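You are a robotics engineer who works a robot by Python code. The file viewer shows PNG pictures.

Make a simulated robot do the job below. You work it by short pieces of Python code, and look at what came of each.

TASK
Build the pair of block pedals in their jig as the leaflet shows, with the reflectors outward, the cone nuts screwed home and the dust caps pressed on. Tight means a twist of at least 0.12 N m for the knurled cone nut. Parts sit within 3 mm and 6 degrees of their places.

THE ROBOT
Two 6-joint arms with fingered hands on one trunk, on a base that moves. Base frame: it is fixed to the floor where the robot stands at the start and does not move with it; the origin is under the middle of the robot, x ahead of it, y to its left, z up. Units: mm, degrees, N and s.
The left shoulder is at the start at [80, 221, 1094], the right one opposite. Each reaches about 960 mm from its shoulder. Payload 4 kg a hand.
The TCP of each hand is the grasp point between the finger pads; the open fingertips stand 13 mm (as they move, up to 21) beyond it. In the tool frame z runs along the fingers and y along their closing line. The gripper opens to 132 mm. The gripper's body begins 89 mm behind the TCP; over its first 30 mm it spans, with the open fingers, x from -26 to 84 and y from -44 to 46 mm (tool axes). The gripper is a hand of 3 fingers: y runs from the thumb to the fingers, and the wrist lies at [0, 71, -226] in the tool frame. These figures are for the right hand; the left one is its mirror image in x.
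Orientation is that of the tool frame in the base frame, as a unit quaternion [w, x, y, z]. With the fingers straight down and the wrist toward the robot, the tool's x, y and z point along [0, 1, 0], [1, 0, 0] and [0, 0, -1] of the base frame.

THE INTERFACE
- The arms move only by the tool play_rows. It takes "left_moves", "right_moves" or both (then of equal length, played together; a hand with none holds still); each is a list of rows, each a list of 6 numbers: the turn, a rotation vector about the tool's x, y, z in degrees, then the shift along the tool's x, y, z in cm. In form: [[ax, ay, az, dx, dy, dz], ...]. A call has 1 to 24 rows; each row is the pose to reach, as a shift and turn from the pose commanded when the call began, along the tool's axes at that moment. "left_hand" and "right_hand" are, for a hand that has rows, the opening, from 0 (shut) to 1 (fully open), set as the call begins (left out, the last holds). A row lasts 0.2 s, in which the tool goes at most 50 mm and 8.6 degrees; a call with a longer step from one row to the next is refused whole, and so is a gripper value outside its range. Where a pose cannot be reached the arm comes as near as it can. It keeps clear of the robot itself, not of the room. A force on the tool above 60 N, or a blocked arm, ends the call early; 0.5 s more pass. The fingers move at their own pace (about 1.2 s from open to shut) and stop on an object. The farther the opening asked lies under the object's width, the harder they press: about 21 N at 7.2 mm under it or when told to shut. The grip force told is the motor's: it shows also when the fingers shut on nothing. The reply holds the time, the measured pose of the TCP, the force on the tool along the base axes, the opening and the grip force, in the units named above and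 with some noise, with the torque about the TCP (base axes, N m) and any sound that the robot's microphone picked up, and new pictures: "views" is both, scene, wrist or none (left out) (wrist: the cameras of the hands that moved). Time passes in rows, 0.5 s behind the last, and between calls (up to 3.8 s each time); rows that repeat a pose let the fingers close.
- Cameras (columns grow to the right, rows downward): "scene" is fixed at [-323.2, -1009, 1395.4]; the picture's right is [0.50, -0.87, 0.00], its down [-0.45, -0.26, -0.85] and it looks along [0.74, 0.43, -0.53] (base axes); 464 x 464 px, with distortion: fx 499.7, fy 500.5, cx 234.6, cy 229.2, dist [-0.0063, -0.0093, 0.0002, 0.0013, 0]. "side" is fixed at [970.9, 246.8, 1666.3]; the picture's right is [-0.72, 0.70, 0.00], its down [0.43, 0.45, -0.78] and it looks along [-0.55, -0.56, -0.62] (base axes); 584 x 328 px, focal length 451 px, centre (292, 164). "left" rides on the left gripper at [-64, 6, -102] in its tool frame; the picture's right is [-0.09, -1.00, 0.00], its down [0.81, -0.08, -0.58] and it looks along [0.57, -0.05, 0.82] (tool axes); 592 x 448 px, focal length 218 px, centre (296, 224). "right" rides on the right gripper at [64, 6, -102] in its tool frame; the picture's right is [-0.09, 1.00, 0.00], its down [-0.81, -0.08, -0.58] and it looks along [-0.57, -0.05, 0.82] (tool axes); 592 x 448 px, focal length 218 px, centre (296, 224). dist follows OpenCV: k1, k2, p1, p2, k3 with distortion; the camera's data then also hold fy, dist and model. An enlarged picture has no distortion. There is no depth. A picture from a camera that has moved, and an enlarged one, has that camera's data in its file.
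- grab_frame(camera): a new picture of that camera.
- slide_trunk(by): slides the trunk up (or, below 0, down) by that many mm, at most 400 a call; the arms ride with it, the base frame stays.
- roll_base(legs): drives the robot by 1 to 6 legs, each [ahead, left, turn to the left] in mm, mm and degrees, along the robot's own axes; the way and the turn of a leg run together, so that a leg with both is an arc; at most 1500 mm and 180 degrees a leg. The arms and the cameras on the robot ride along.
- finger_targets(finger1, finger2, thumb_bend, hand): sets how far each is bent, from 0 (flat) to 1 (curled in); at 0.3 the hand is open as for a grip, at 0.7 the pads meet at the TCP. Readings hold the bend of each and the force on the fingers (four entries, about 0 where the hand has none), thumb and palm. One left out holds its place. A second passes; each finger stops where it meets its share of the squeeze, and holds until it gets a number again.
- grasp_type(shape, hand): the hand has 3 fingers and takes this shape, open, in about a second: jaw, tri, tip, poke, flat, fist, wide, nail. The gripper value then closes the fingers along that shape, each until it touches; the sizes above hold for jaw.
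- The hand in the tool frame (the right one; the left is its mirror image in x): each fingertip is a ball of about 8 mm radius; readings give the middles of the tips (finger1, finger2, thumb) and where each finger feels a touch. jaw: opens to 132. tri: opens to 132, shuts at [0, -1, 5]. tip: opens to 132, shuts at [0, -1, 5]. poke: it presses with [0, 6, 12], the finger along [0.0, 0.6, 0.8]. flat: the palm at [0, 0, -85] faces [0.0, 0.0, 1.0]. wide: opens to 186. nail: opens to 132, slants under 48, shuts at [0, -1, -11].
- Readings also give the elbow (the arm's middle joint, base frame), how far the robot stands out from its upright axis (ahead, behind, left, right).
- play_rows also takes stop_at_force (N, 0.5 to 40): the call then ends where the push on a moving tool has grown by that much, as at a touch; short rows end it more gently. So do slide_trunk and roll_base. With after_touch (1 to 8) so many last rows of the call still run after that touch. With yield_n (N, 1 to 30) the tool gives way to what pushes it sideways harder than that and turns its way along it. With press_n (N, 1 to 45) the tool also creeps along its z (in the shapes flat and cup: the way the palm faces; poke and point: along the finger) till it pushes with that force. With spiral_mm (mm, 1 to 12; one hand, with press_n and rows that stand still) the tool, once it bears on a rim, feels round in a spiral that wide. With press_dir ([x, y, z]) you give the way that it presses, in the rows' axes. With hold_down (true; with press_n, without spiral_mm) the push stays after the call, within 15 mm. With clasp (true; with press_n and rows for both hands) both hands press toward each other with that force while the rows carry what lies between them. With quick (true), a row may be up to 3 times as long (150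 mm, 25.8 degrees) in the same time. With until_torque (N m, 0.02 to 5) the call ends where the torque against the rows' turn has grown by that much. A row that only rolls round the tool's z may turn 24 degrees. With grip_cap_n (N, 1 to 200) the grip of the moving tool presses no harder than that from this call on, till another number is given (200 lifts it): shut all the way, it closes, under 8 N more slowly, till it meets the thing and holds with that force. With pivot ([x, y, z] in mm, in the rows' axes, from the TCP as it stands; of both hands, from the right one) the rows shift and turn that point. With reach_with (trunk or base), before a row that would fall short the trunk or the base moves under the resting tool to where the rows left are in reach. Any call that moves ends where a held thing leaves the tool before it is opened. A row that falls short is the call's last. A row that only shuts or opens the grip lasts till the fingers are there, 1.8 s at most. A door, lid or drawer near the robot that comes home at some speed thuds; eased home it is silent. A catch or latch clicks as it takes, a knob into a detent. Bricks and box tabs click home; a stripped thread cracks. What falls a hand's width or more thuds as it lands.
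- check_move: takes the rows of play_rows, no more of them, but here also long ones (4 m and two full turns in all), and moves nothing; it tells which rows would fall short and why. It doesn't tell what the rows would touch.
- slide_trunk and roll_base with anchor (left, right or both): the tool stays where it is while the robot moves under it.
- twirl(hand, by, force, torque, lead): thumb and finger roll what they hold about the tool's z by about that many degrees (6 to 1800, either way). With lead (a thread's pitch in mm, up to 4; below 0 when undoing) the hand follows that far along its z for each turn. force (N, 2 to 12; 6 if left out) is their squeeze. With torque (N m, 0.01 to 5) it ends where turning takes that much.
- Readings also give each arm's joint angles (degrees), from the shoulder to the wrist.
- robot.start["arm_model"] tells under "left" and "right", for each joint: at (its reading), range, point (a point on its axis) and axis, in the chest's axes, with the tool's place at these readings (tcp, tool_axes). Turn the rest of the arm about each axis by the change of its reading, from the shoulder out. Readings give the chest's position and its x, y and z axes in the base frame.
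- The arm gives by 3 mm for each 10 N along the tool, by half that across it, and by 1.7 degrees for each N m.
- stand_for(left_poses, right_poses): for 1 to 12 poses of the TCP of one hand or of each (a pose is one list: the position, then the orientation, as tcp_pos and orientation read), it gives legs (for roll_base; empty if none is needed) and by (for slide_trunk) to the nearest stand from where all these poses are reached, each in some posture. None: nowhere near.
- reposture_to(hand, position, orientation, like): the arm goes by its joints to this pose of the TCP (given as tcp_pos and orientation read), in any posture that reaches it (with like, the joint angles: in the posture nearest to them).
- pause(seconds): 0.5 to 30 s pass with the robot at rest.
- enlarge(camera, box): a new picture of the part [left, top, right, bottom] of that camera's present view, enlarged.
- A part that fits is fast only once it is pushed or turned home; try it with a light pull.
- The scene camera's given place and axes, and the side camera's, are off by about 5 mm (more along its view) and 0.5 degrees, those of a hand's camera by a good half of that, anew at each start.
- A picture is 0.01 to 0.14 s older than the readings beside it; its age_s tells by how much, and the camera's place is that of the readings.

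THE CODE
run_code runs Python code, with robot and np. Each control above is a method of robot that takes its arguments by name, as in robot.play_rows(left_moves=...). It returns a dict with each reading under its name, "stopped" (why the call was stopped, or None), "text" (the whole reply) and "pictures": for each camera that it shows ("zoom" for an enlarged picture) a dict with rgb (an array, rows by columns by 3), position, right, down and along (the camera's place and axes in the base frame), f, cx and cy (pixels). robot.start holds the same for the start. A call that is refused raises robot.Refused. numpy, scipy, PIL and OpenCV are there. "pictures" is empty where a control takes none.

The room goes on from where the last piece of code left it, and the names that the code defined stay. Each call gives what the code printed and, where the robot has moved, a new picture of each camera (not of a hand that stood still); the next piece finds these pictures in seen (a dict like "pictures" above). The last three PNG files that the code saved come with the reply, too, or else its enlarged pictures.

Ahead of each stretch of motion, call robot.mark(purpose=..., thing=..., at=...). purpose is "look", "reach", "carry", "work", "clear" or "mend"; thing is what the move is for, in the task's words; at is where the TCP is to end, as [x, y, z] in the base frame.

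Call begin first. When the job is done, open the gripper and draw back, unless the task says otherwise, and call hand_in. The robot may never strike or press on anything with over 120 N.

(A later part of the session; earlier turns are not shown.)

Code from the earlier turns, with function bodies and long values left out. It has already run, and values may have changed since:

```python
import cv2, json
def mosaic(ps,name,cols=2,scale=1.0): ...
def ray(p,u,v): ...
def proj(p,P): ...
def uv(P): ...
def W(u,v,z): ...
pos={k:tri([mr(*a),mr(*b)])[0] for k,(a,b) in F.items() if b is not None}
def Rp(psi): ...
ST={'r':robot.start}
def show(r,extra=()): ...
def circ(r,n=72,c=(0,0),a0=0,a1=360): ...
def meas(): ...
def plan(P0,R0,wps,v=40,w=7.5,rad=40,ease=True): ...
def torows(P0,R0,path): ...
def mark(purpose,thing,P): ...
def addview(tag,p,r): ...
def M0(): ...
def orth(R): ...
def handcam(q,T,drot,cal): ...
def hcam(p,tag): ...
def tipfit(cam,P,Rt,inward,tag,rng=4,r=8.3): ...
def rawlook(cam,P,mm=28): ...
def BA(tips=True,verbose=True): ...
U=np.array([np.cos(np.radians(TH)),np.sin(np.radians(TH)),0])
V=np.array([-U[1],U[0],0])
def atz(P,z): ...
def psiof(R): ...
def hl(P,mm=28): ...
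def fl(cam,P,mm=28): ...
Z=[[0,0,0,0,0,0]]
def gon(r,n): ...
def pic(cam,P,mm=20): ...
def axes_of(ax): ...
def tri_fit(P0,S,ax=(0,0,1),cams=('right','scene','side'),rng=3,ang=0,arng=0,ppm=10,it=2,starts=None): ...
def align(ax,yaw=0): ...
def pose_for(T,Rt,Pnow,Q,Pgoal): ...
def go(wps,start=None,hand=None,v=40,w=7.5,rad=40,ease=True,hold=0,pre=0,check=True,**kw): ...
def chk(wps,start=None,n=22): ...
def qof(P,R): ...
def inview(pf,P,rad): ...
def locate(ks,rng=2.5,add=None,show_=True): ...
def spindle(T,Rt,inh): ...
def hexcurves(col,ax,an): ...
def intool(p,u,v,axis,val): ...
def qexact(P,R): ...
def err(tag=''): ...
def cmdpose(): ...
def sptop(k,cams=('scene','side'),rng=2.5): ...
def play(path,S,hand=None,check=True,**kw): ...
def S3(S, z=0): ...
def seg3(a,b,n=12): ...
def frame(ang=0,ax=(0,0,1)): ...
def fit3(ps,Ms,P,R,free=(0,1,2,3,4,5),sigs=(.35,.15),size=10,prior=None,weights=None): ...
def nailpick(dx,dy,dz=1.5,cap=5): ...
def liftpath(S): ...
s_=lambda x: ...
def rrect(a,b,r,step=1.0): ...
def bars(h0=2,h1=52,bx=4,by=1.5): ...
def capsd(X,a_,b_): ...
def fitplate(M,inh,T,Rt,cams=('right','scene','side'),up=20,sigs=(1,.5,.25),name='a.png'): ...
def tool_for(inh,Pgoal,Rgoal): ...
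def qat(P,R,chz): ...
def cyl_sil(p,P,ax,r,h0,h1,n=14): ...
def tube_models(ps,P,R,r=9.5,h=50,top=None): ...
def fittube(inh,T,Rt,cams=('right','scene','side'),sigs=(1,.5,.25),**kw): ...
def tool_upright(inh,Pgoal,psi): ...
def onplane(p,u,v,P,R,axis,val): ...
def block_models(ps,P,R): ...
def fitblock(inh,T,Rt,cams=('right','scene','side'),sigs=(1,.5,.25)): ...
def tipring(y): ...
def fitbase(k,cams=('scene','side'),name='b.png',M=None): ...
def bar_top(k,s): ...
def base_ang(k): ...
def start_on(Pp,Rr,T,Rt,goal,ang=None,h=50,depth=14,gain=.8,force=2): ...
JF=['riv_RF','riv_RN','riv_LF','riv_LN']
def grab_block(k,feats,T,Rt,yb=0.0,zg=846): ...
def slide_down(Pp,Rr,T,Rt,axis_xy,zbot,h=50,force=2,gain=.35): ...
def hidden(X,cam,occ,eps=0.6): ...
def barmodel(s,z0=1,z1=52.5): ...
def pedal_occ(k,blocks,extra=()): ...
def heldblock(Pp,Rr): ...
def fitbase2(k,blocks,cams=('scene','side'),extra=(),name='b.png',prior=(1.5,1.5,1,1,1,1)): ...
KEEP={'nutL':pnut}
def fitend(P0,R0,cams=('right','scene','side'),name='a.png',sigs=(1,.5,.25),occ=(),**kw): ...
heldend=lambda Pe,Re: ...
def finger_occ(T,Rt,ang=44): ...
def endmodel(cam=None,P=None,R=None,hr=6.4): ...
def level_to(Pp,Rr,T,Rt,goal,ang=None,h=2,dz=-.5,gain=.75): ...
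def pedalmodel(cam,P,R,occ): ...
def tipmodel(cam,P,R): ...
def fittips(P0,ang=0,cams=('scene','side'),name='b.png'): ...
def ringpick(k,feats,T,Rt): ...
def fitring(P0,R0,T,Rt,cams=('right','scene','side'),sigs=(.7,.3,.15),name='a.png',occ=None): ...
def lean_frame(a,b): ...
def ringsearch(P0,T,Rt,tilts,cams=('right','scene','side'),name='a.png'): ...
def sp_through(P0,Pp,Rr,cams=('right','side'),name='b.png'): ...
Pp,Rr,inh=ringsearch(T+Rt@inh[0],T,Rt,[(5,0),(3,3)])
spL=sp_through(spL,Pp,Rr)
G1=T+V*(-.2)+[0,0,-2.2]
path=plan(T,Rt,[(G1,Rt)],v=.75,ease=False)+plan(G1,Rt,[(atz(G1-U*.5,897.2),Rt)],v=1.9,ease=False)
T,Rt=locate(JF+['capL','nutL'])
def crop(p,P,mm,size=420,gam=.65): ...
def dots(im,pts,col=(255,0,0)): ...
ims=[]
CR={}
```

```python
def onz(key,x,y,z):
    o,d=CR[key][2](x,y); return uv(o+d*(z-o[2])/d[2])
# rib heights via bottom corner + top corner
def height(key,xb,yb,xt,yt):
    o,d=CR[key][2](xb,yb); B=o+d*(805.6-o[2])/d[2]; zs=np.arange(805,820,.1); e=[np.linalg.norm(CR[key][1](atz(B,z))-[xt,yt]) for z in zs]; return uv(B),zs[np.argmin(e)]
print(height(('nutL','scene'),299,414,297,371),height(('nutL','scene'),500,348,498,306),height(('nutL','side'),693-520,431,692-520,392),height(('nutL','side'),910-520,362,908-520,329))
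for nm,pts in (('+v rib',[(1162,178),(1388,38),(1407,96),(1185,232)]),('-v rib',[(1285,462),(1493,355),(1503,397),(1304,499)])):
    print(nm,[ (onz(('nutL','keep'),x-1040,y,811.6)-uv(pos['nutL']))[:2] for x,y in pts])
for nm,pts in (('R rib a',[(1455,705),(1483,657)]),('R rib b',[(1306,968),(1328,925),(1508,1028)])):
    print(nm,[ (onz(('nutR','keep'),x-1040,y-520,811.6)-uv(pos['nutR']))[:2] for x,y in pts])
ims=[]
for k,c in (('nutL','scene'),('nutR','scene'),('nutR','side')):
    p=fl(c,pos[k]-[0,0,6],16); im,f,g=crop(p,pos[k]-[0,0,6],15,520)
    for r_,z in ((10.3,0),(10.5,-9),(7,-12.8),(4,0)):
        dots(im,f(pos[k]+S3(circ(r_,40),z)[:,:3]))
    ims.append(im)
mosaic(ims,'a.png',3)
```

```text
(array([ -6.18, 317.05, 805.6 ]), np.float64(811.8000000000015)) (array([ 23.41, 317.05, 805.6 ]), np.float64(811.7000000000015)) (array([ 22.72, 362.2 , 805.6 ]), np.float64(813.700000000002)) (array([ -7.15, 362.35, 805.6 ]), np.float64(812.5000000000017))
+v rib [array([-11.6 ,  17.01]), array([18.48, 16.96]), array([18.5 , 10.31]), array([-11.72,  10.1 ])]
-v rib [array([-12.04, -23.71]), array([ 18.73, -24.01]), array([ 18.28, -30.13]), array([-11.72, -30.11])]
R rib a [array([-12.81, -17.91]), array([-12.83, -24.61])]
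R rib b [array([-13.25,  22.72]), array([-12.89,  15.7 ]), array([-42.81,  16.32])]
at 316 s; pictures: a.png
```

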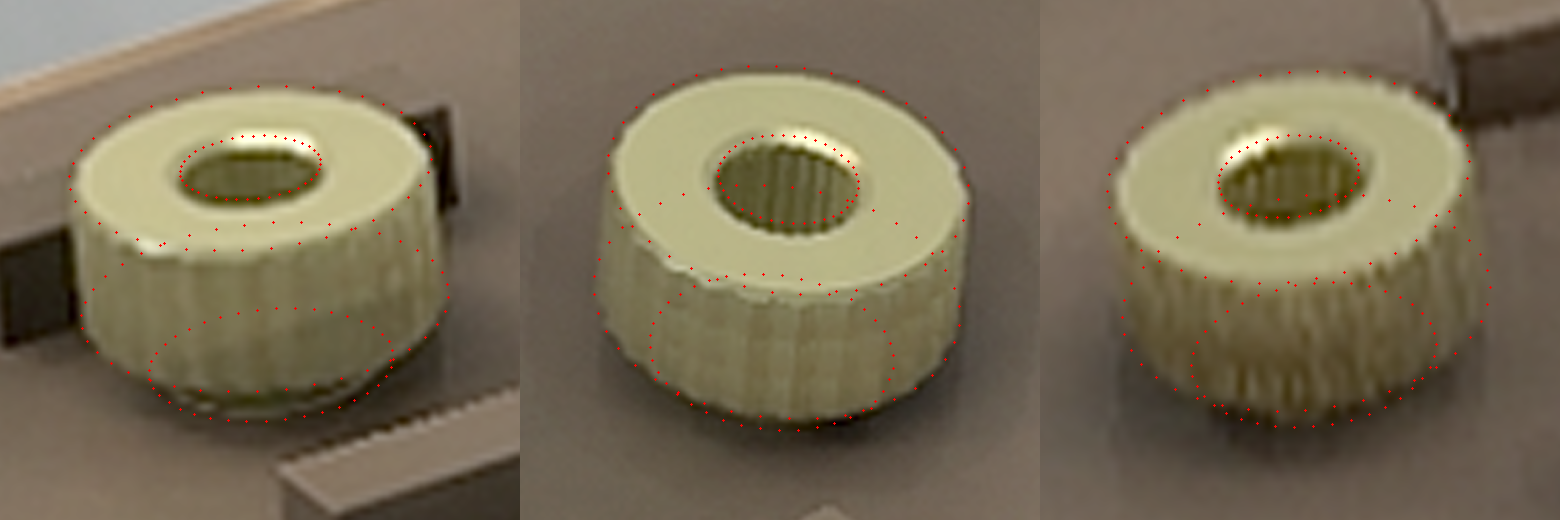

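```python
def prange(P,chz):
    ok=[p for p in range(-50,150,5) if (lambda q:q[1]<.3 and abs(q[0][4])<=113 and abs(q[0][5])<=169 and q[0][2]>=14)(qat(P,Rp(p),chz))]
    return min(ok),max(ok)
for chz in (1500,1545,1580):
    print(chz,'L',prange(W(0,70,926),chz),prange(W(0,70,912),chz),'R',prange(W(0,-70,926),chz),prange(W(0,-70,912),chz))
    for k,ps,z in (('nutR',0,821),('nutR',20,821),('capR',0,826),('capR',15,826),('capL',75,826),('nutL',90,829)): print('    ',k,ps,qat(atz(pos[k],z),Rp(ps),chz))
```

```text
1500 L (-50, 85) (-50, 85) R (-50, 70) (-50, 70)
     nutR 0 ([74, 16, 63, 36, -57, 115], 0.0)
     nutR 20 ([75, 20, 57, 41, -69, 95], 0.0)
     capR 0 ([83, 17, 62, 39, -63, 107], 0.0)
     capR 15 ([83, 20, 57, 41, -71, 93], 0.0)
     capL 75 ([17, -19, 102, 40, -71, 101], 0.0)
     nutL 90 ([5, -4, 88, 39, -74, 101], 0.0)
1545 L (-50, 95) (-50, 100) R (-50, 80) (-50, 85)
     nutR 0 ([74, 19, 50, 41, -49, 107], 0.0)
     nutR 20 ([75, 25, 41, 44, -61, 87], 0.0)
     capR 0 ([83, 21, 48, 43, -55, 99], 0.0)
     capR 15 ([83, 25, 41, 44, -63, 85], 0.0)
     capL 75 ([17, -17, 92, 41, -66, 96], 0.0)
     nutL 90 ([5, -2, 79, 41, -68, 95], 0.0)
1580 L (-50, 105) (-50, 110) R (-50, 95) (-50, 100)
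     nutR 0 ([74, 25, 33, 48, -42, 96], 0.0)
     nutR 20 ([75, 36, 12, 54, -49, 71], 1.9)
     capR 0 ([83, 27, 31, 49, -47, 89], 0.0)
     capR 15 ([83, 37, 12, 52, -51, 69], 1.4)
     capL 75 ([17, -15, 84, 43, -61, 91], 0.0)
     nutL 90 ([5, 0, 70, 43, -64, 90], 0.0)
at 316 s; pictures: none, as the robot has not moved
```

```python
S=cmdpose()
mark('clear','ball ring',atz(S[0],938))
show(robot.play_rows(right_moves=Z*2,right_hand=0.235))
go([(atz(S[0],938),S[1])],start=S,v=28)
Pg=pos['nutL']
mark('reach','cone nut',atz(Pg,829.5))
show(robot.grasp_type(shape='tip',hand='right'))
r=show(robot.slide_trunk(by=212,anchor='right'))
S=cmdpose(); RH=Rp(95); H=atz(Pg,852)
wps=[(W(10,200,930),Rp(55),50),(atz(H,885),RH,25),(H,RH)]
c=chk(wps,S); print(c)
ims=[fl(c,W(0,70,897),20) for c in('scene','side')]; mosaic(ims,'b.png',2,1.3)
if 'every row' in c:
    r=go(wps,start=S,hand=0.23,v=40,w=8)
    LF=['riv_LF','riv_LN','capL','nutL']
    T,Rt=locate(LF); print(Rt.T@(Pg-T)); mosaic(ST['ims'],'a.png',4)
```

```text
t 317.1 stop None | uvz [ -1.05  68.44 897.1 ] psi 5.81 tilt uv [-0.12 -0.2 ] | F [ 0.22 -0.02 -0.7 ] T [-0.03, 0.0, 0.0]
   gap 30.9 grip 0.1 tips [[12.3, 22.9, -11.1], [-12.0, 24.7, -10.9], [-0.6, -24.5, -12.6]] ff [0.1, 0.0, 0.1, 0.0, 0.1, 0.0] q [44.7, -12.2, 0.0, 130.8, 17.7, -82.5, 155.2] chest z 1367.5
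   > right_mean force: [0.18, -0.35, 0.2]
   > right joints allow a turn about the tool's z of: [10.0, -60.0]
t 318.4 stop None | uvz [ -0.85  66.67 937.5 ] psi 5.81 tilt uv [-0.12 -0.2 ] | F [-0.42 -0.28  0.3 ] T [0.0, -0.01, 0.02]
   gap 31.0 grip 0.0 tips [[12.3, 22.9, -11.1], [-12.0, 24.7, -10.9], [-0.6, -24.5, -12.6]] ff [0.1, 0.0, 0.0, 0.0, 0.0, 0.0] q [45.0, -8.9, 0.0, 135.4, 17.7, -90.0, 157.3] chest z 1367.5
   > right joints allow a turn about the tool's z of: [10.0, -50.0]
t 319.3 stop None | uvz [ -0.85  66.67 937.5 ] psi 5.81 tilt uv [-0.12 -0.2 ] | F [-0.25 -0.43  0.5 ] T [-0.02, 0.0, -0.02]
   gap 131.3 grip 0.1 tips [[12.1, 73.2, 6.5], [-12.1, 73.4, 5.5], [-0.4, -72.9, 5.8]] ff [0.1, 0.0, 0.0, 0.0, 0.1, 0.1] q [45.0, -8.9, 0.0, 135.3, 17.7, -90.0, 157.3] chest z 1367.5
t 322.9 stop None | uvz [ -0.28  67.13 936.3 ] psi 5.81 tilt uv [-0.12 -0.2 ] | F [-0.09 -0.04  0.4 ] T [-0.03, -0.02, 0.01]
   gap 131.9 grip 0.1 tips [[12.0, 73.3, 5.2], [-11.4, 73.9, 4.7], [0.4, -75.6, 4.2]] ff [0.1, 0.0, 0.0, 0.0, 0.0, 0.0] q [45.0, -15.5, 0.0, 104.4, 21.9, -54.5, 144.3] chest z 1579.5
every row is in reach /13
t 326.3 stop None | uvz [  6.62 348.03 852.  ] psi 95.03 tilt uv [-0.06 -0.25] | F [ 0.39 -0.16  0.9 ] T [0.01, 0.0, -0.02]
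   gap 30.1 grip 0.1 tips [[11.9, 22.8, 4.6], [-12.5, 23.6, 4.9], [-0.4, -23.6, 4.4]] ff [0.0, 0.0, 0.0, 0.0, 0.0, 0.0] q [4.5, -0.3, 0.0, 75.4, 41.5, -70.4, 90.1] chest z 1579.8
   > right joints allow a turn about the tool's z of: [60.0, -290.0]
located [  5.6  347.03 852.11] psi 95.03 tilt [-0.03 -0.3 ] corr [-1.5  -0.64  0.28] res {'nutL': 0.09}
[-0.94  0.93 33.67]
at 326 s; pictures: scene, right, left, side, b.png, a.png
```

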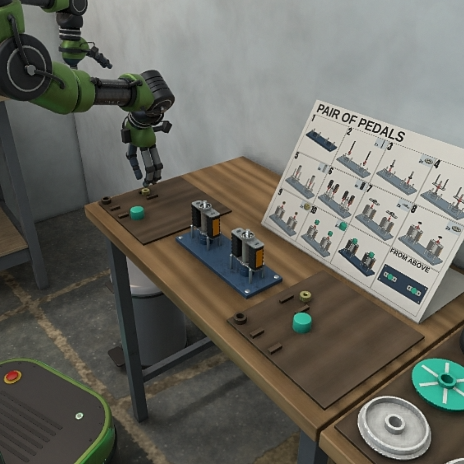

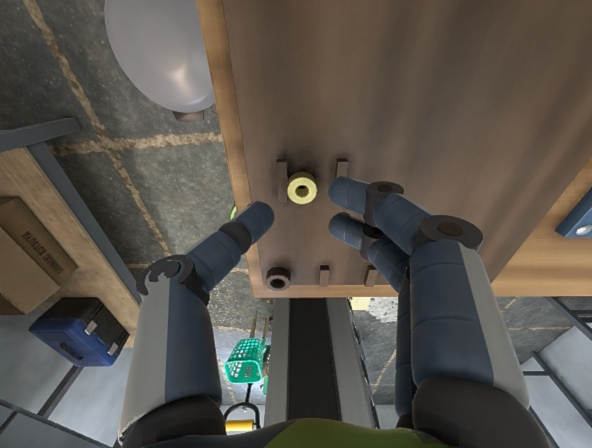

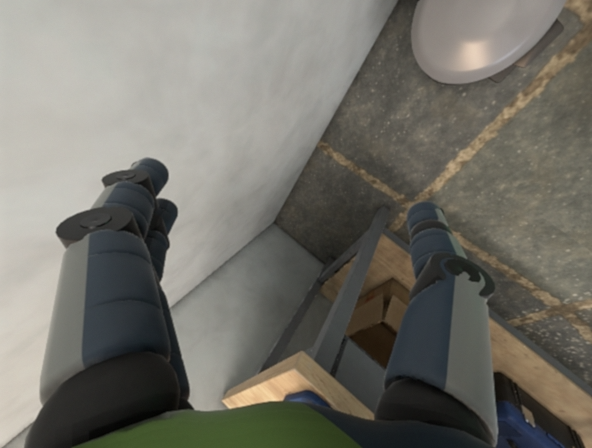

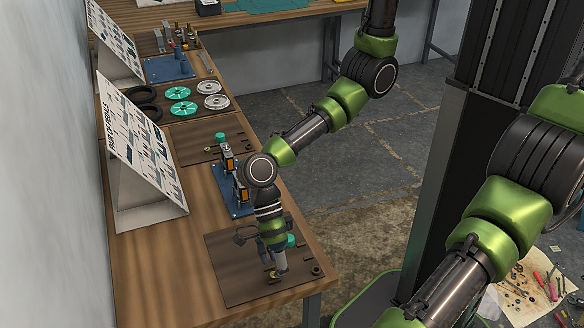

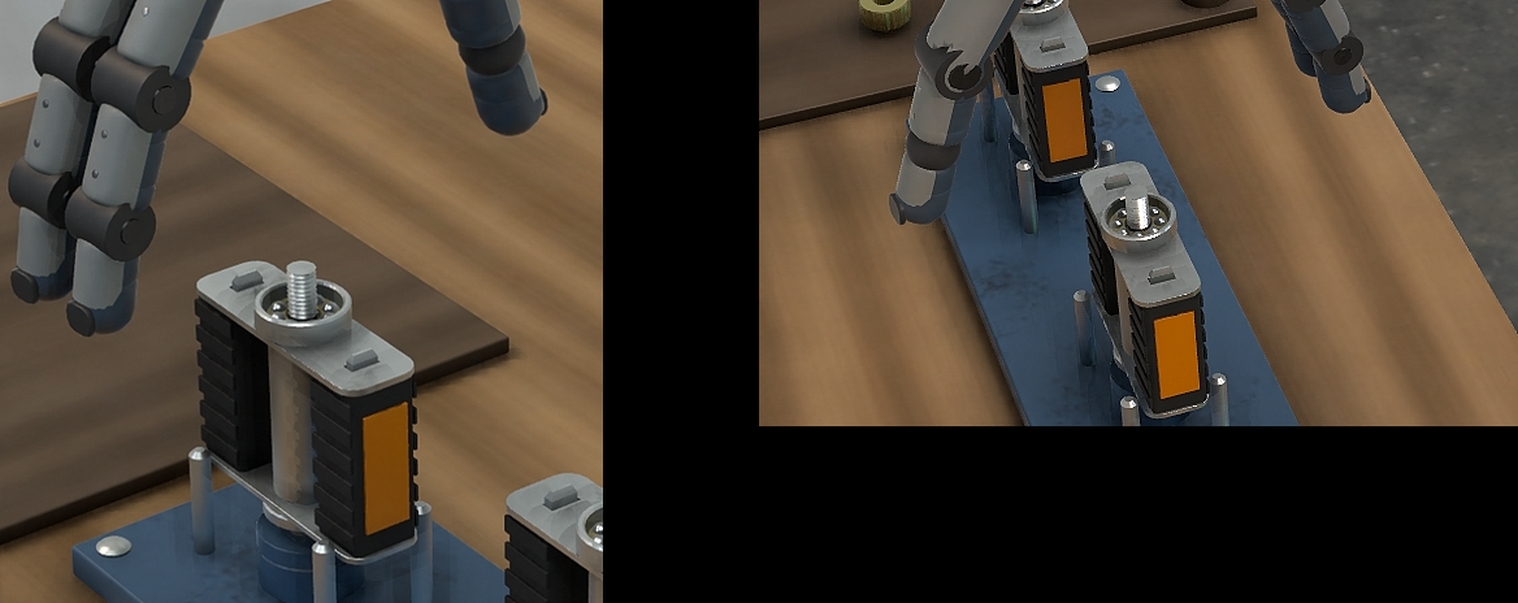

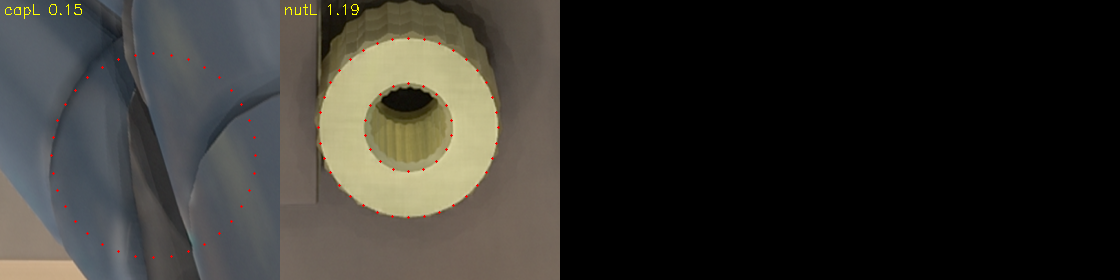

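```python
G=atz(Pg-Rt@[0,-.3,0],829.5); G=T+np.r_[(G-T)[:2]*.7,(G-T)[2]]
go([(G,Rt)],start=(T,Rt),v=9)
T,Rt=locate(LF); print('nut top in tool',Rt.T@(Pg-T))
NUT=np.vstack([S3(circ(9.95,72)),S3(circ(4.75,40))])
def nut_in_hand(P0,R0,T,Rt,cams=('right',),free=(0,1,2),occ=(),name='a.png',sigs=(.5,.25,.12),sil=True):
    pp=[pic(c,P0-[0,0,4],20) for c in cams]; Ms=[];w=[]
    for p in pp:
        M=[NUT]
        if sil:
            for o,h0,h1 in cyl_sil(p,P0,R0[:,2],10.35,-1,-8):
                o=R0.T@o; M.append(seg3(o+[0,0,h0],o+[0,0,h1],8))
            d=R0.T@(p['position']-P0); a=np.degrees(np.arctan2(d[1],d[0])); M.append(S3(circ(10.3,26,a0=a-75,a1=a+75),-8.8))
        M=np.vstack(M)
        if len(occ): M2=M[~hidden(P0+M[:,:3]@R0.T,p['position'],occ)]
        else: M2=M
        w.append(min(1,len(M2)/60)); Ms.append(M2 if len(M2)>5 else M)
    Pp,Rr,im=fit3(pp,Ms,P0,R0,free=free,sigs=sigs,size=10,weights=w); mosaic(im,name,3,1.2); print('  in tool',Rt.T@(Pp-T),np.round(w,2)); return Pp,Rr,(Rt.T@(Pp-T),Rt.T@Rr)
_=nut_in_hand(Pg,frame(0),T,Rt)
ims=[crop(fl(c,Pg,30),Pg,32,520)[0] for c in('scene','side')]; mosaic(ims,'b.png',2)
```

```text
t 327.6 stop None | uvz [  3.53 343.49 829.8 ] psi 95.03 tilt uv [-0.03 -0.36] | F [-0.09 -0.04 -0.8 ] T [0.02, 0.0, -0.03]
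   gap 30.1 grip 0.1 tips [[11.9, 22.8, 4.6], [-12.5, 23.6, 4.9], [-0.4, -23.6, 4.4]] ff [0.0, 0.0, 0.0, 0.0, 0.1, 0.0] q [4.8, 0.9, 0.0, 69.9, 42.6, -67.3, 86.8] chest z 1579.8
   > right joints allow a turn about the tool's z of: [60.0, -290.0]
located [  3.85 344.63 829.54] psi 94.91 tilt [-0.13 -0.16] corr [ 0.23  0.6  -0.01] res {'nutL': 0.05}
nut top in tool [ 1.01 -1.16 11.09]
  fit3 [  4.09 345.77 817.4 ] lean [0. 0.] ang 0.00 scores [1.41]
  in tool [ 0.37 -1.14 12.13] [1]
at 328 s; pictures: scene, right, side, a.png, b.png
```

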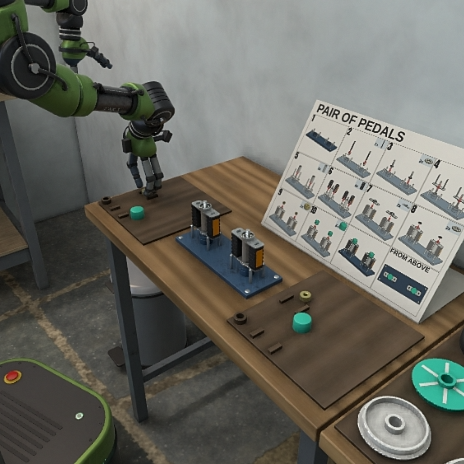

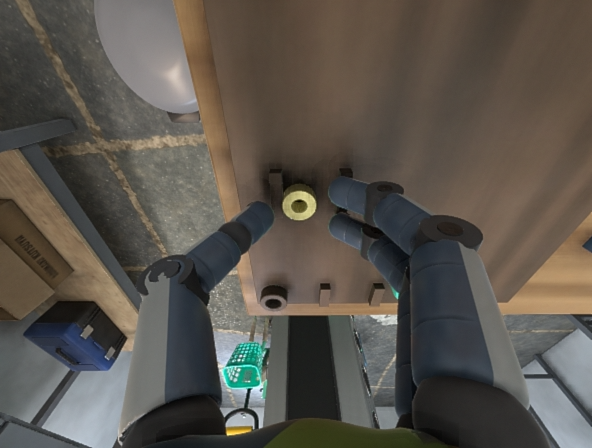

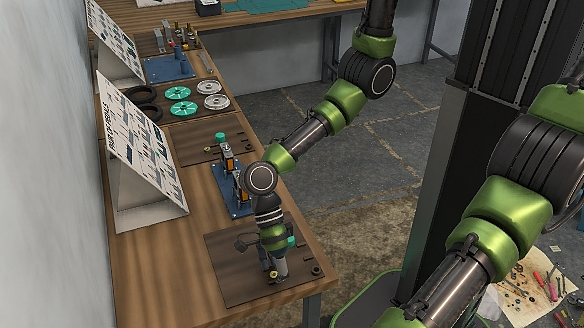

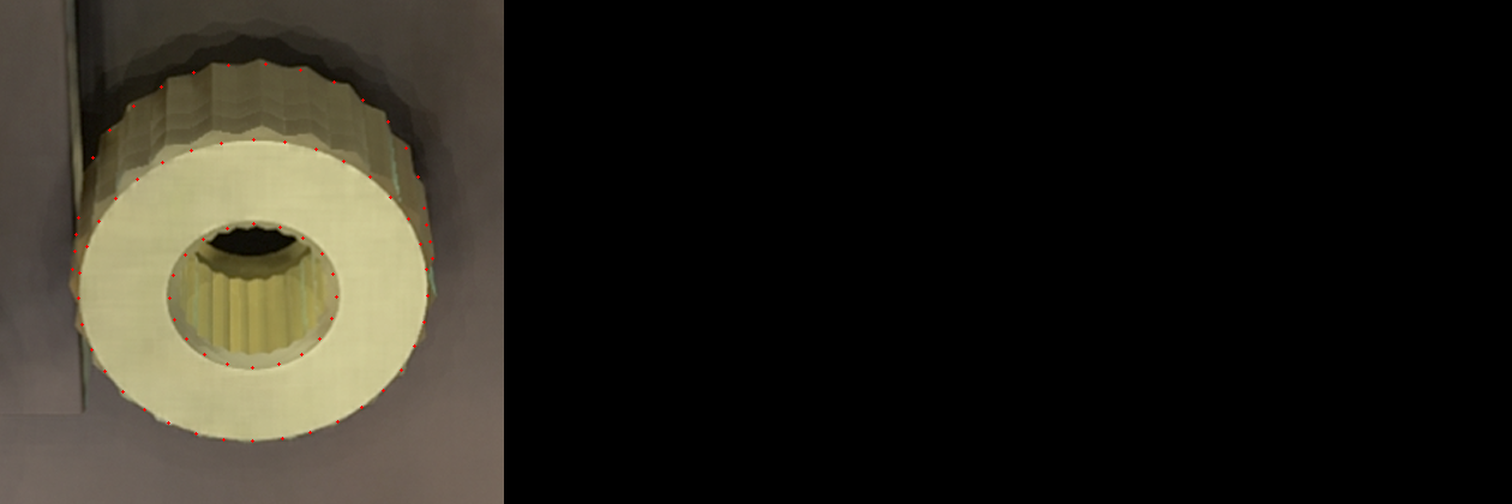

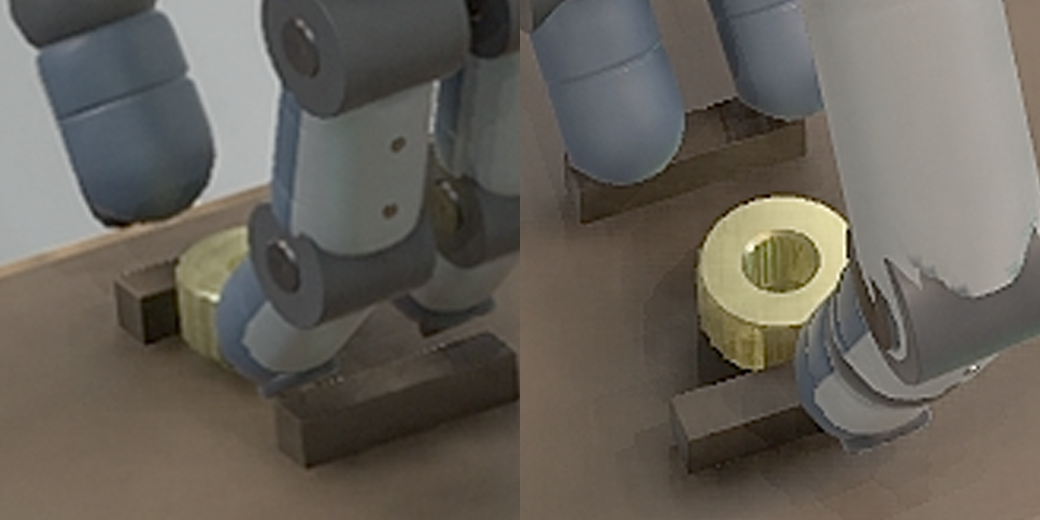

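```python
row=[0,0,0,0.04,0,.12]
r=show(robot.play_rows(right_moves=[row]*5,right_hand=0.0,grip_cap_n=10))
T,Rt=locate(LF)
Pp,Rr,inh=nut_in_hand(Pg,frame(0),T,Rt,free=(0,1,2,3,4),occ=finger_occ(T,Rt))
ims=[crop(fl(c,Pg,30),Pg,26,520)[0] for c in('scene','side')]; mosaic(ims,'b.png',2)
```

```text
t 329.2 stop None | uvz [  5.98 344.62 830.1 ] psi 95.03 tilt uv [-0.03 -0.36] | F [-0.55 -0.23  3.6 ] T [0.0, -0.01, -0.03]
   gap 6.4 grip 6.9 tips [[12.0, 9.3, 4.3], [-11.5, 10.2, 4.7], [0.0, -9.0, 1.3]] ff [1.4, 2.2, 0.0, 0.1, 3.2, 0.1] q [4.9, 1.1, 0.0, 69.6, 42.7, -67.2, 86.6] chest z 1579.9
   > right_mean force: [-0.19, -0.22, 0.9]
   > right_touch: [[6.5, 7.9, 11.8], [-7.8, 6.4, 12.7], [0.4, -8.0, 11.7]]
   > right joints allow a turn about the tool's z of: [60.0, -290.0]
located [  6.34 344.82 830.03] psi 94.92 tilt [-0.06 -0.18] corr [0. 0. 0.] res {}
  fit3 [  4.31 344.3  815.33] lean [0.11 8.18] ang -0.01 scores [1.09]
  in tool [-2.05  0.3  14.71] [0.37]
at 329 s; pictures: scene, right, side, a.png, b.png
```

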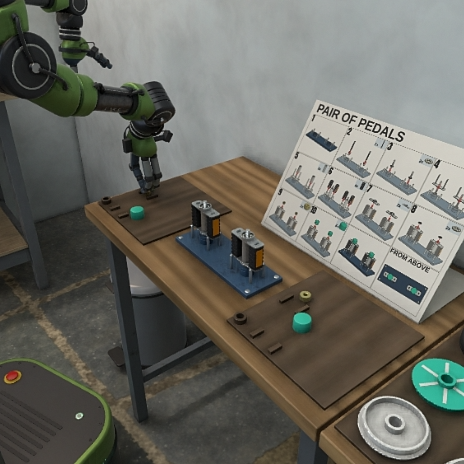

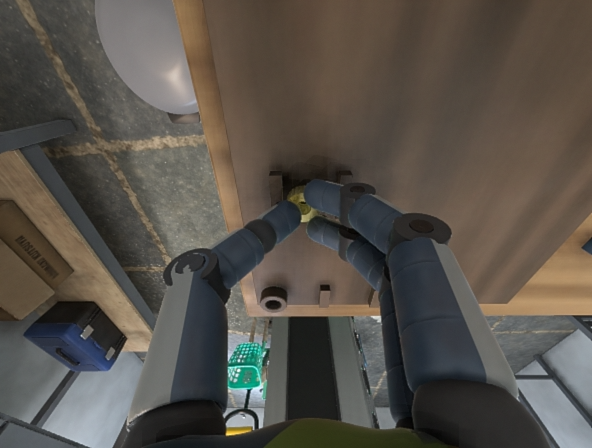

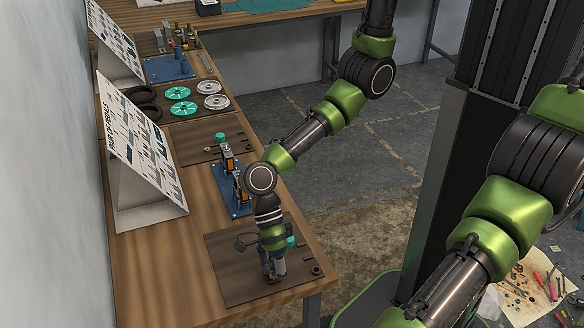

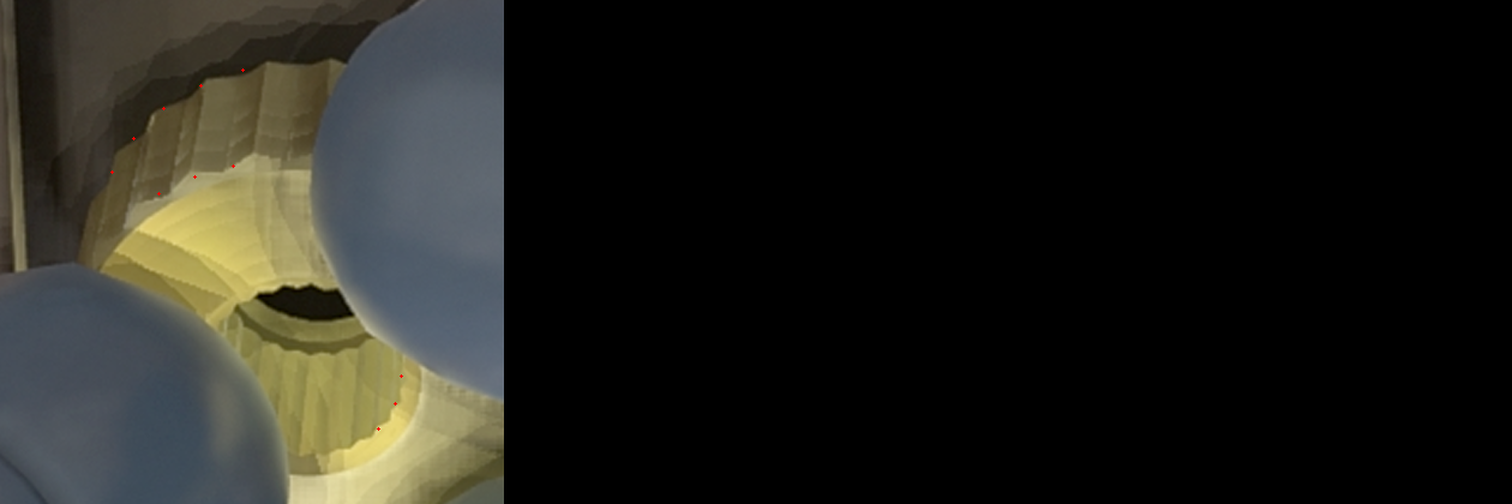

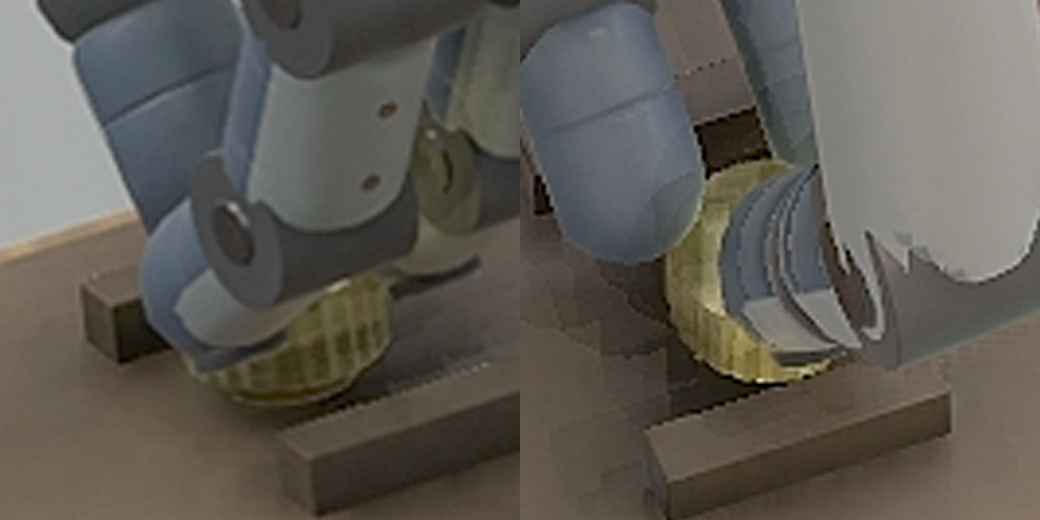

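```python
mark('mend','cone nut',atz(Pg,823))
row=[0,0,0,-.1,-.15,-.1]
r=show(robot.play_rows(right_moves=[[0,0,0,0,0,-.15],row,row],right_hand=0.18))
T,Rt=locate([])
Pp,Rr,inh=nut_in_hand(T+Rt@[0,1.5,12],frame(0),T,Rt,cams=('right',),free=(0,1),sigs=(1,.5,.2))
Pn,_,_=nut_in_hand(atz(Pp,818.4),frame(0),T,Rt,cams=('right','side'),free=(0,1),occ=finger_occ(T,Rt),sigs=(.6,.3,.15))
```

```text
t 330.0 stop None | uvz [  3.44 346.81 829.6 ] psi 95.03 tilt uv [-0.08 -0.14] | F [ 0.5  0.1 -0.4] T [-0.03, 0.01, -0.01]
   gap 23.9 grip 0.0 tips [[12.3, 19.5, 4.7], [-11.8, 18.5, 4.5], [-0.1, -21.3, 4.1]] ff [0.0, 0.0, 0.0, 0.1, 0.0, 0.0] q [4.5, 0.8, 0.0, 70.0, 42.6, -67.1, 87.1] chest z 1579.8
   > right joints allow a turn about the tool's z of: [60.0, -290.0]
located [  3.74 346.76 829.52] psi 95.07 tilt [-0.01 -0.3 ] corr [0. 0. 0.] res {}
  fit3 [  5.22 343.   817.53] lean [0. 0.] ang 0.00 scores [1.52]
  in tool [ 1.14  3.82 12.01] [1]
  fit3 [  5.49 343.03 818.4 ] lean [0. 0.] ang 0.00 scores [1.21 1.46]
  in tool [ 1.42  3.81 11.14] [1 1]
at 330 s; pictures: scene, right, side, a.png
```

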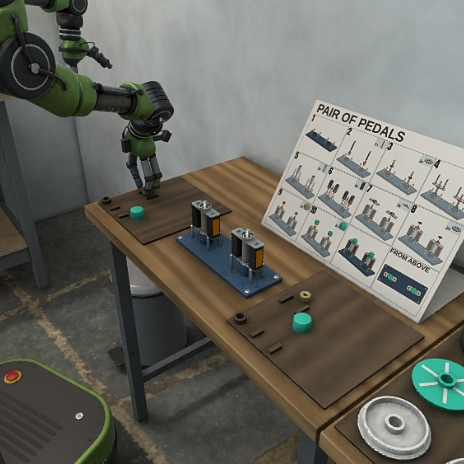

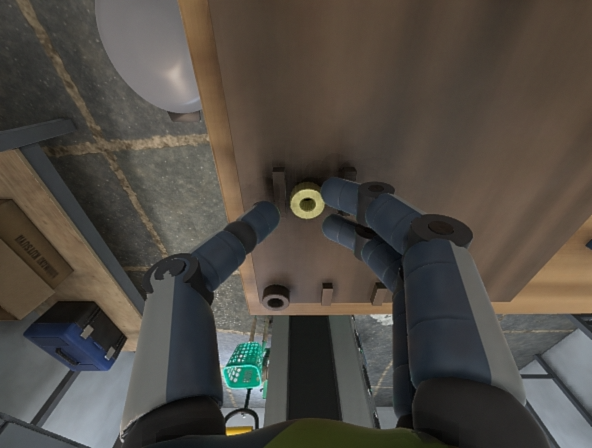

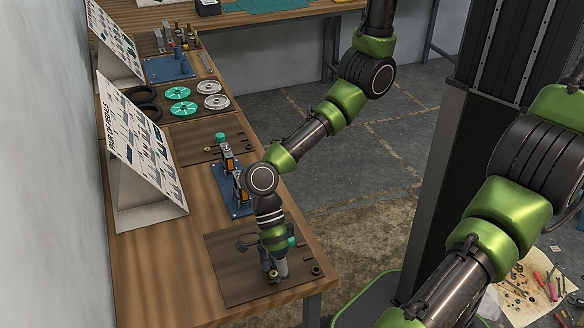

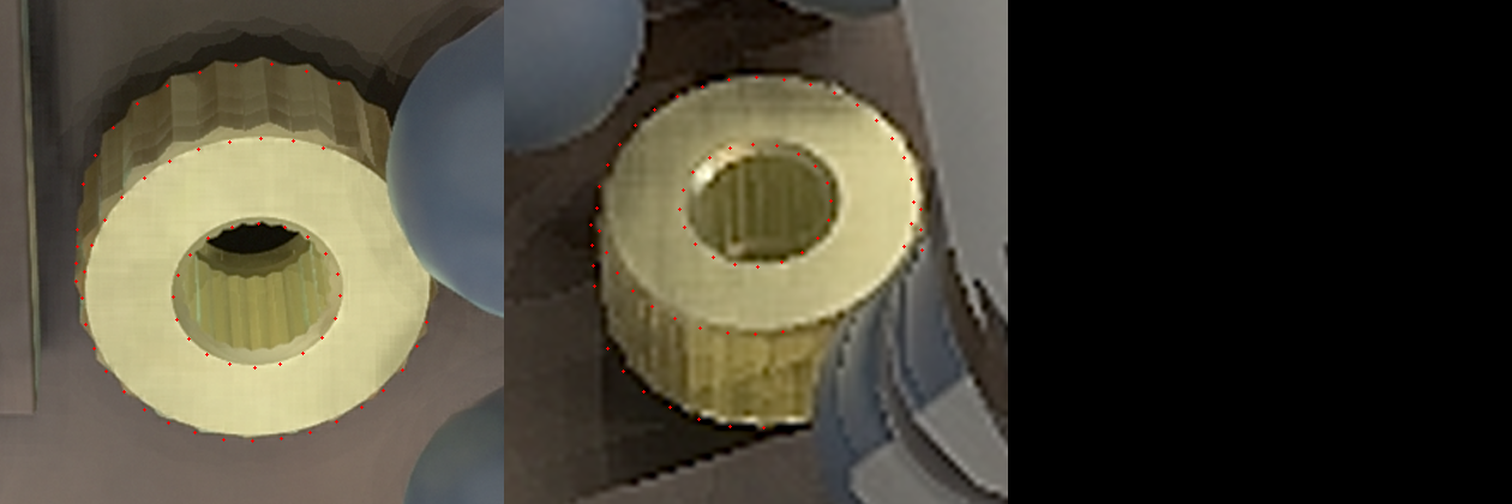

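```python
G=atz(T+Rt@[.8,0,0],823.4)
r=play(plan(T,Rt,[(G,Rt)],v=2,ease=False),(T,Rt),stop_at_force=2.5)
T,Rt=locate([])
Pp,Rr,inh=nut_in_hand(atz(Pn,817.8),frame(0),T,Rt,cams=('right',),free=(0,1,2),occ=finger_occ(T,Rt))
ims=[crop(fl(c,Pg,30),Pg,26,520)[0] for c in('scene','side')]; mosaic(ims,'b.png',2)
```

```text
t 332.1 stop stopped in row 4 (right hand): the force on the tool changed by as much as was asked; the commanded pose now lies on the row's line, as far along as the tool got | uvz [  3.19 347.15 825.5 ] psi 95.03 tilt uv [-0.08 -0.14] | F [0.45 1.27 1.9 ] T [0.01, 0.03, 0.02]
   gap 23.2 grip 0.1 tips [[11.6, 20.4, 5.0], [-11.8, 18.5, 4.5], [-0.1, -21.3, 4.1]] ff [0.0, 1.4, 0.1, 0.0, 0.2, 0.0] q [4.5, 1.3, 0.0, 68.6, 42.9, -66.4, 86.3] chest z 1579.8
   > right_touch: [-, [-12.1, 23.3, 12.0], -]
   > right joints allow a turn about the tool's z of: [60.0, -290.0]
   > stopped in row 4 (right hand): the force on the tool changed by as much as was asked; the commanded pose now lies on the row's line, as far along as the tool got
located [  3.54 347.02 825.27] psi 95.01 tilt [ 0.05 -0.24] corr [0. 0. 0.] res {}
  fit3 [  4.29 343.44 817.9 ] lean [0. 0.] ang 0.00 scores [1.38]
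  in tool [0.43 3.6  7.38] [1]
at 332 s; pictures: scene, right, side, a.png, b.png
```

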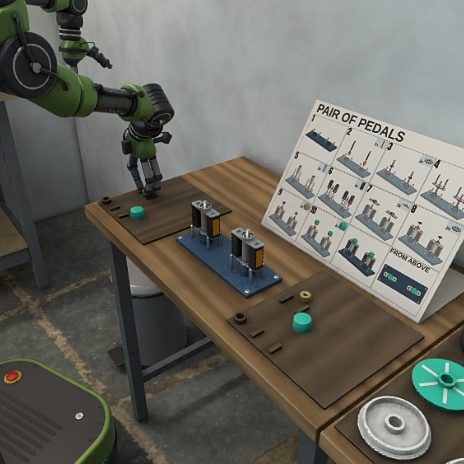

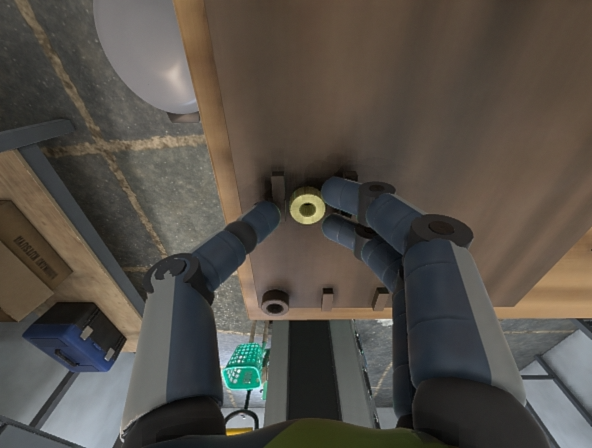

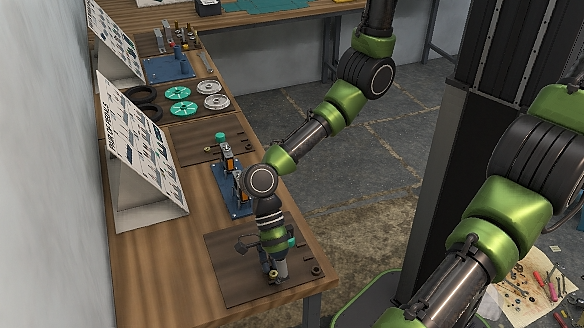

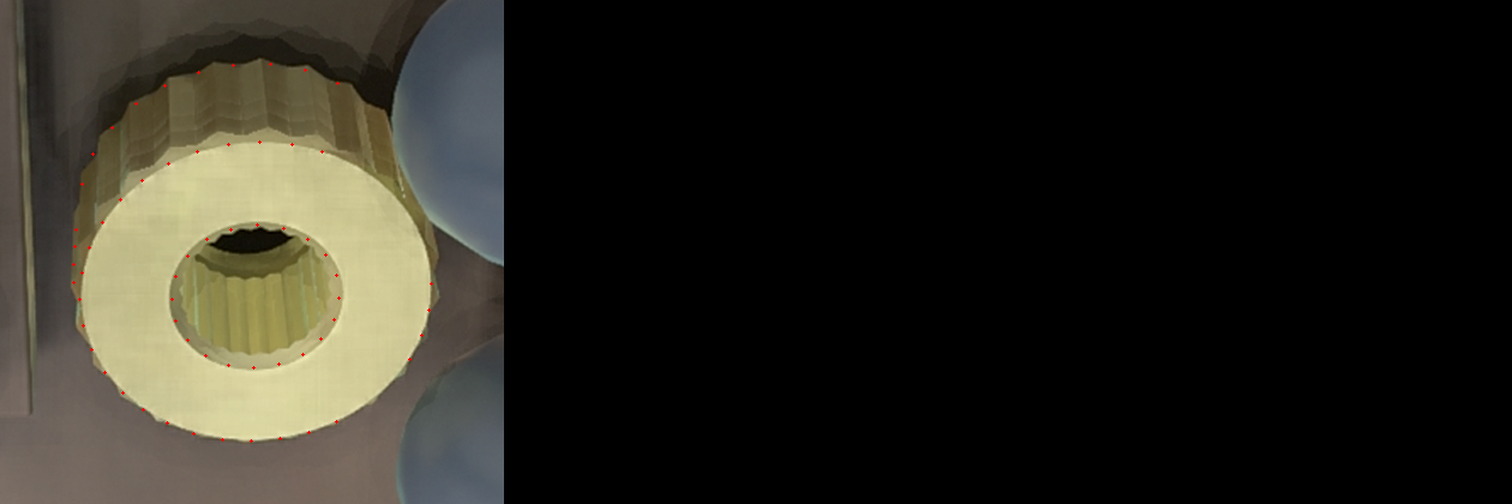

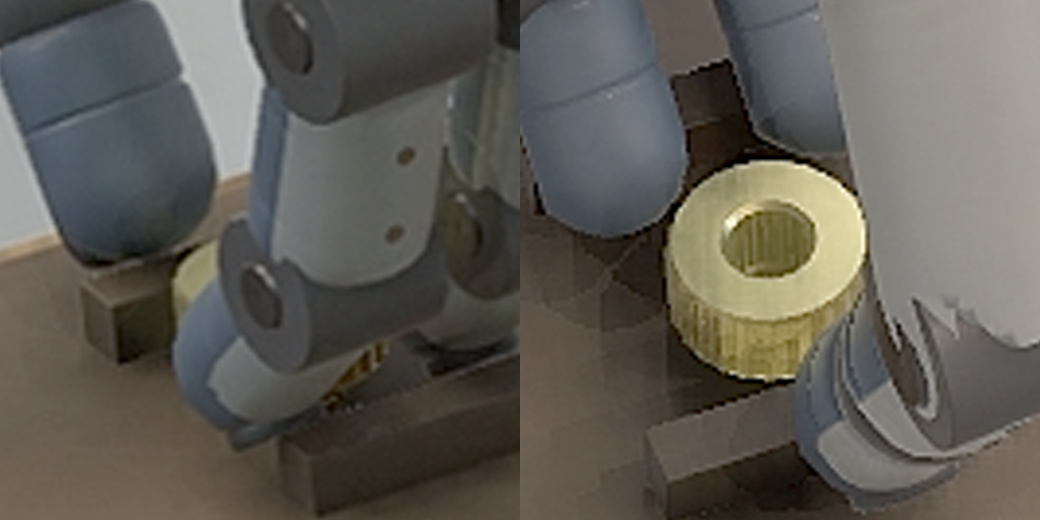

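```python
G=T+Rt@[.2,-1.3,0]+[0,0,-2.4]
r=play(plan(T,Rt,[(G,Rt)],v=1.4,ease=False),(T,Rt),stop_at_force=4)
r=show(robot.play_rows(right_moves=Z*3,right_hand=0.0,grip_cap_n=8))
T,Rt=locate([])
Pp,Rr,inh=nut_in_hand(T+Rt@[0,2.5,5],frame(0),T,Rt,cams=('right',),free=(0,1,2),occ=finger_occ(T,Rt),sigs=(1,.5,.2))
ims=[crop(fl(c,Pg,30),Pg,26,520)[0] for c in('scene','side')]; mosaic(ims,'b.png',2)
```

```text
t 332.9 stop None | uvz [  4.87 346.76 823.8 ] psi 94.92 tilt uv [-0.06 -0.25] | F [0.06 0.89 3.7 ] T [-0.03, 0.06, 0.0]
   gap 23.3 grip 0.1 tips [[11.6, 20.4, 5.0], [-11.8, 18.5, 4.5], [-0.1, -21.3, 4.1]] ff [0.0, 3.0, 0.0, 0.0, 0.7, 0.0] q [4.4, 1.7, 0.0, 67.8, 43.0, -66.0, 86.2] chest z 1579.0
   > right_touch: [-, [-11.3, 23.5, 10.4], [0.7, -15.5, 9.7]]
   > right joints allow a turn about the tool's z of: [60.0, -290.0]
t 334.1 stop None | uvz [  4.84 346.31 823.3 ] psi 94.92 tilt uv [ 0.03 -0.11] | F [-1.05 -0.33  4.6 ] T [0.05, -0.03, -0.02]
   gap 15.5 grip 5.0 tips [[12.6, 11.8, 5.7], [-12.0, 11.9, 5.0], [-0.2, -19.2, 3.4]] ff [2.0, 2.6, 0.1, 0.0, 4.6, 0.0] q [4.5, 1.6, 0.0, 67.8, 43.2, -66.0, 85.9] chest z 1579.0
   > right_mean force: [-0.11, 0.59, 2.57]
   > right_touch: [[6.4, 7.0, 5.9], [-6.7, 8.0, 6.2], [-0.1, -16.2, 9.3]]
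   > right joints allow a turn about the tool's z of: [60.0, -290.0]
located [  5.05 346.66 823.32] psi 94.91 tilt [ 0.01 -0.06] corr [0. 0. 0.] res {}
  fit3 [  3.28 346.02 817.63] lean [0. 0.] ang 0.00 scores [1.56]
  in tool [-1.82  0.49  5.68] [1]
at 334 s; pictures: scene, right, side, a.png, b.png
```

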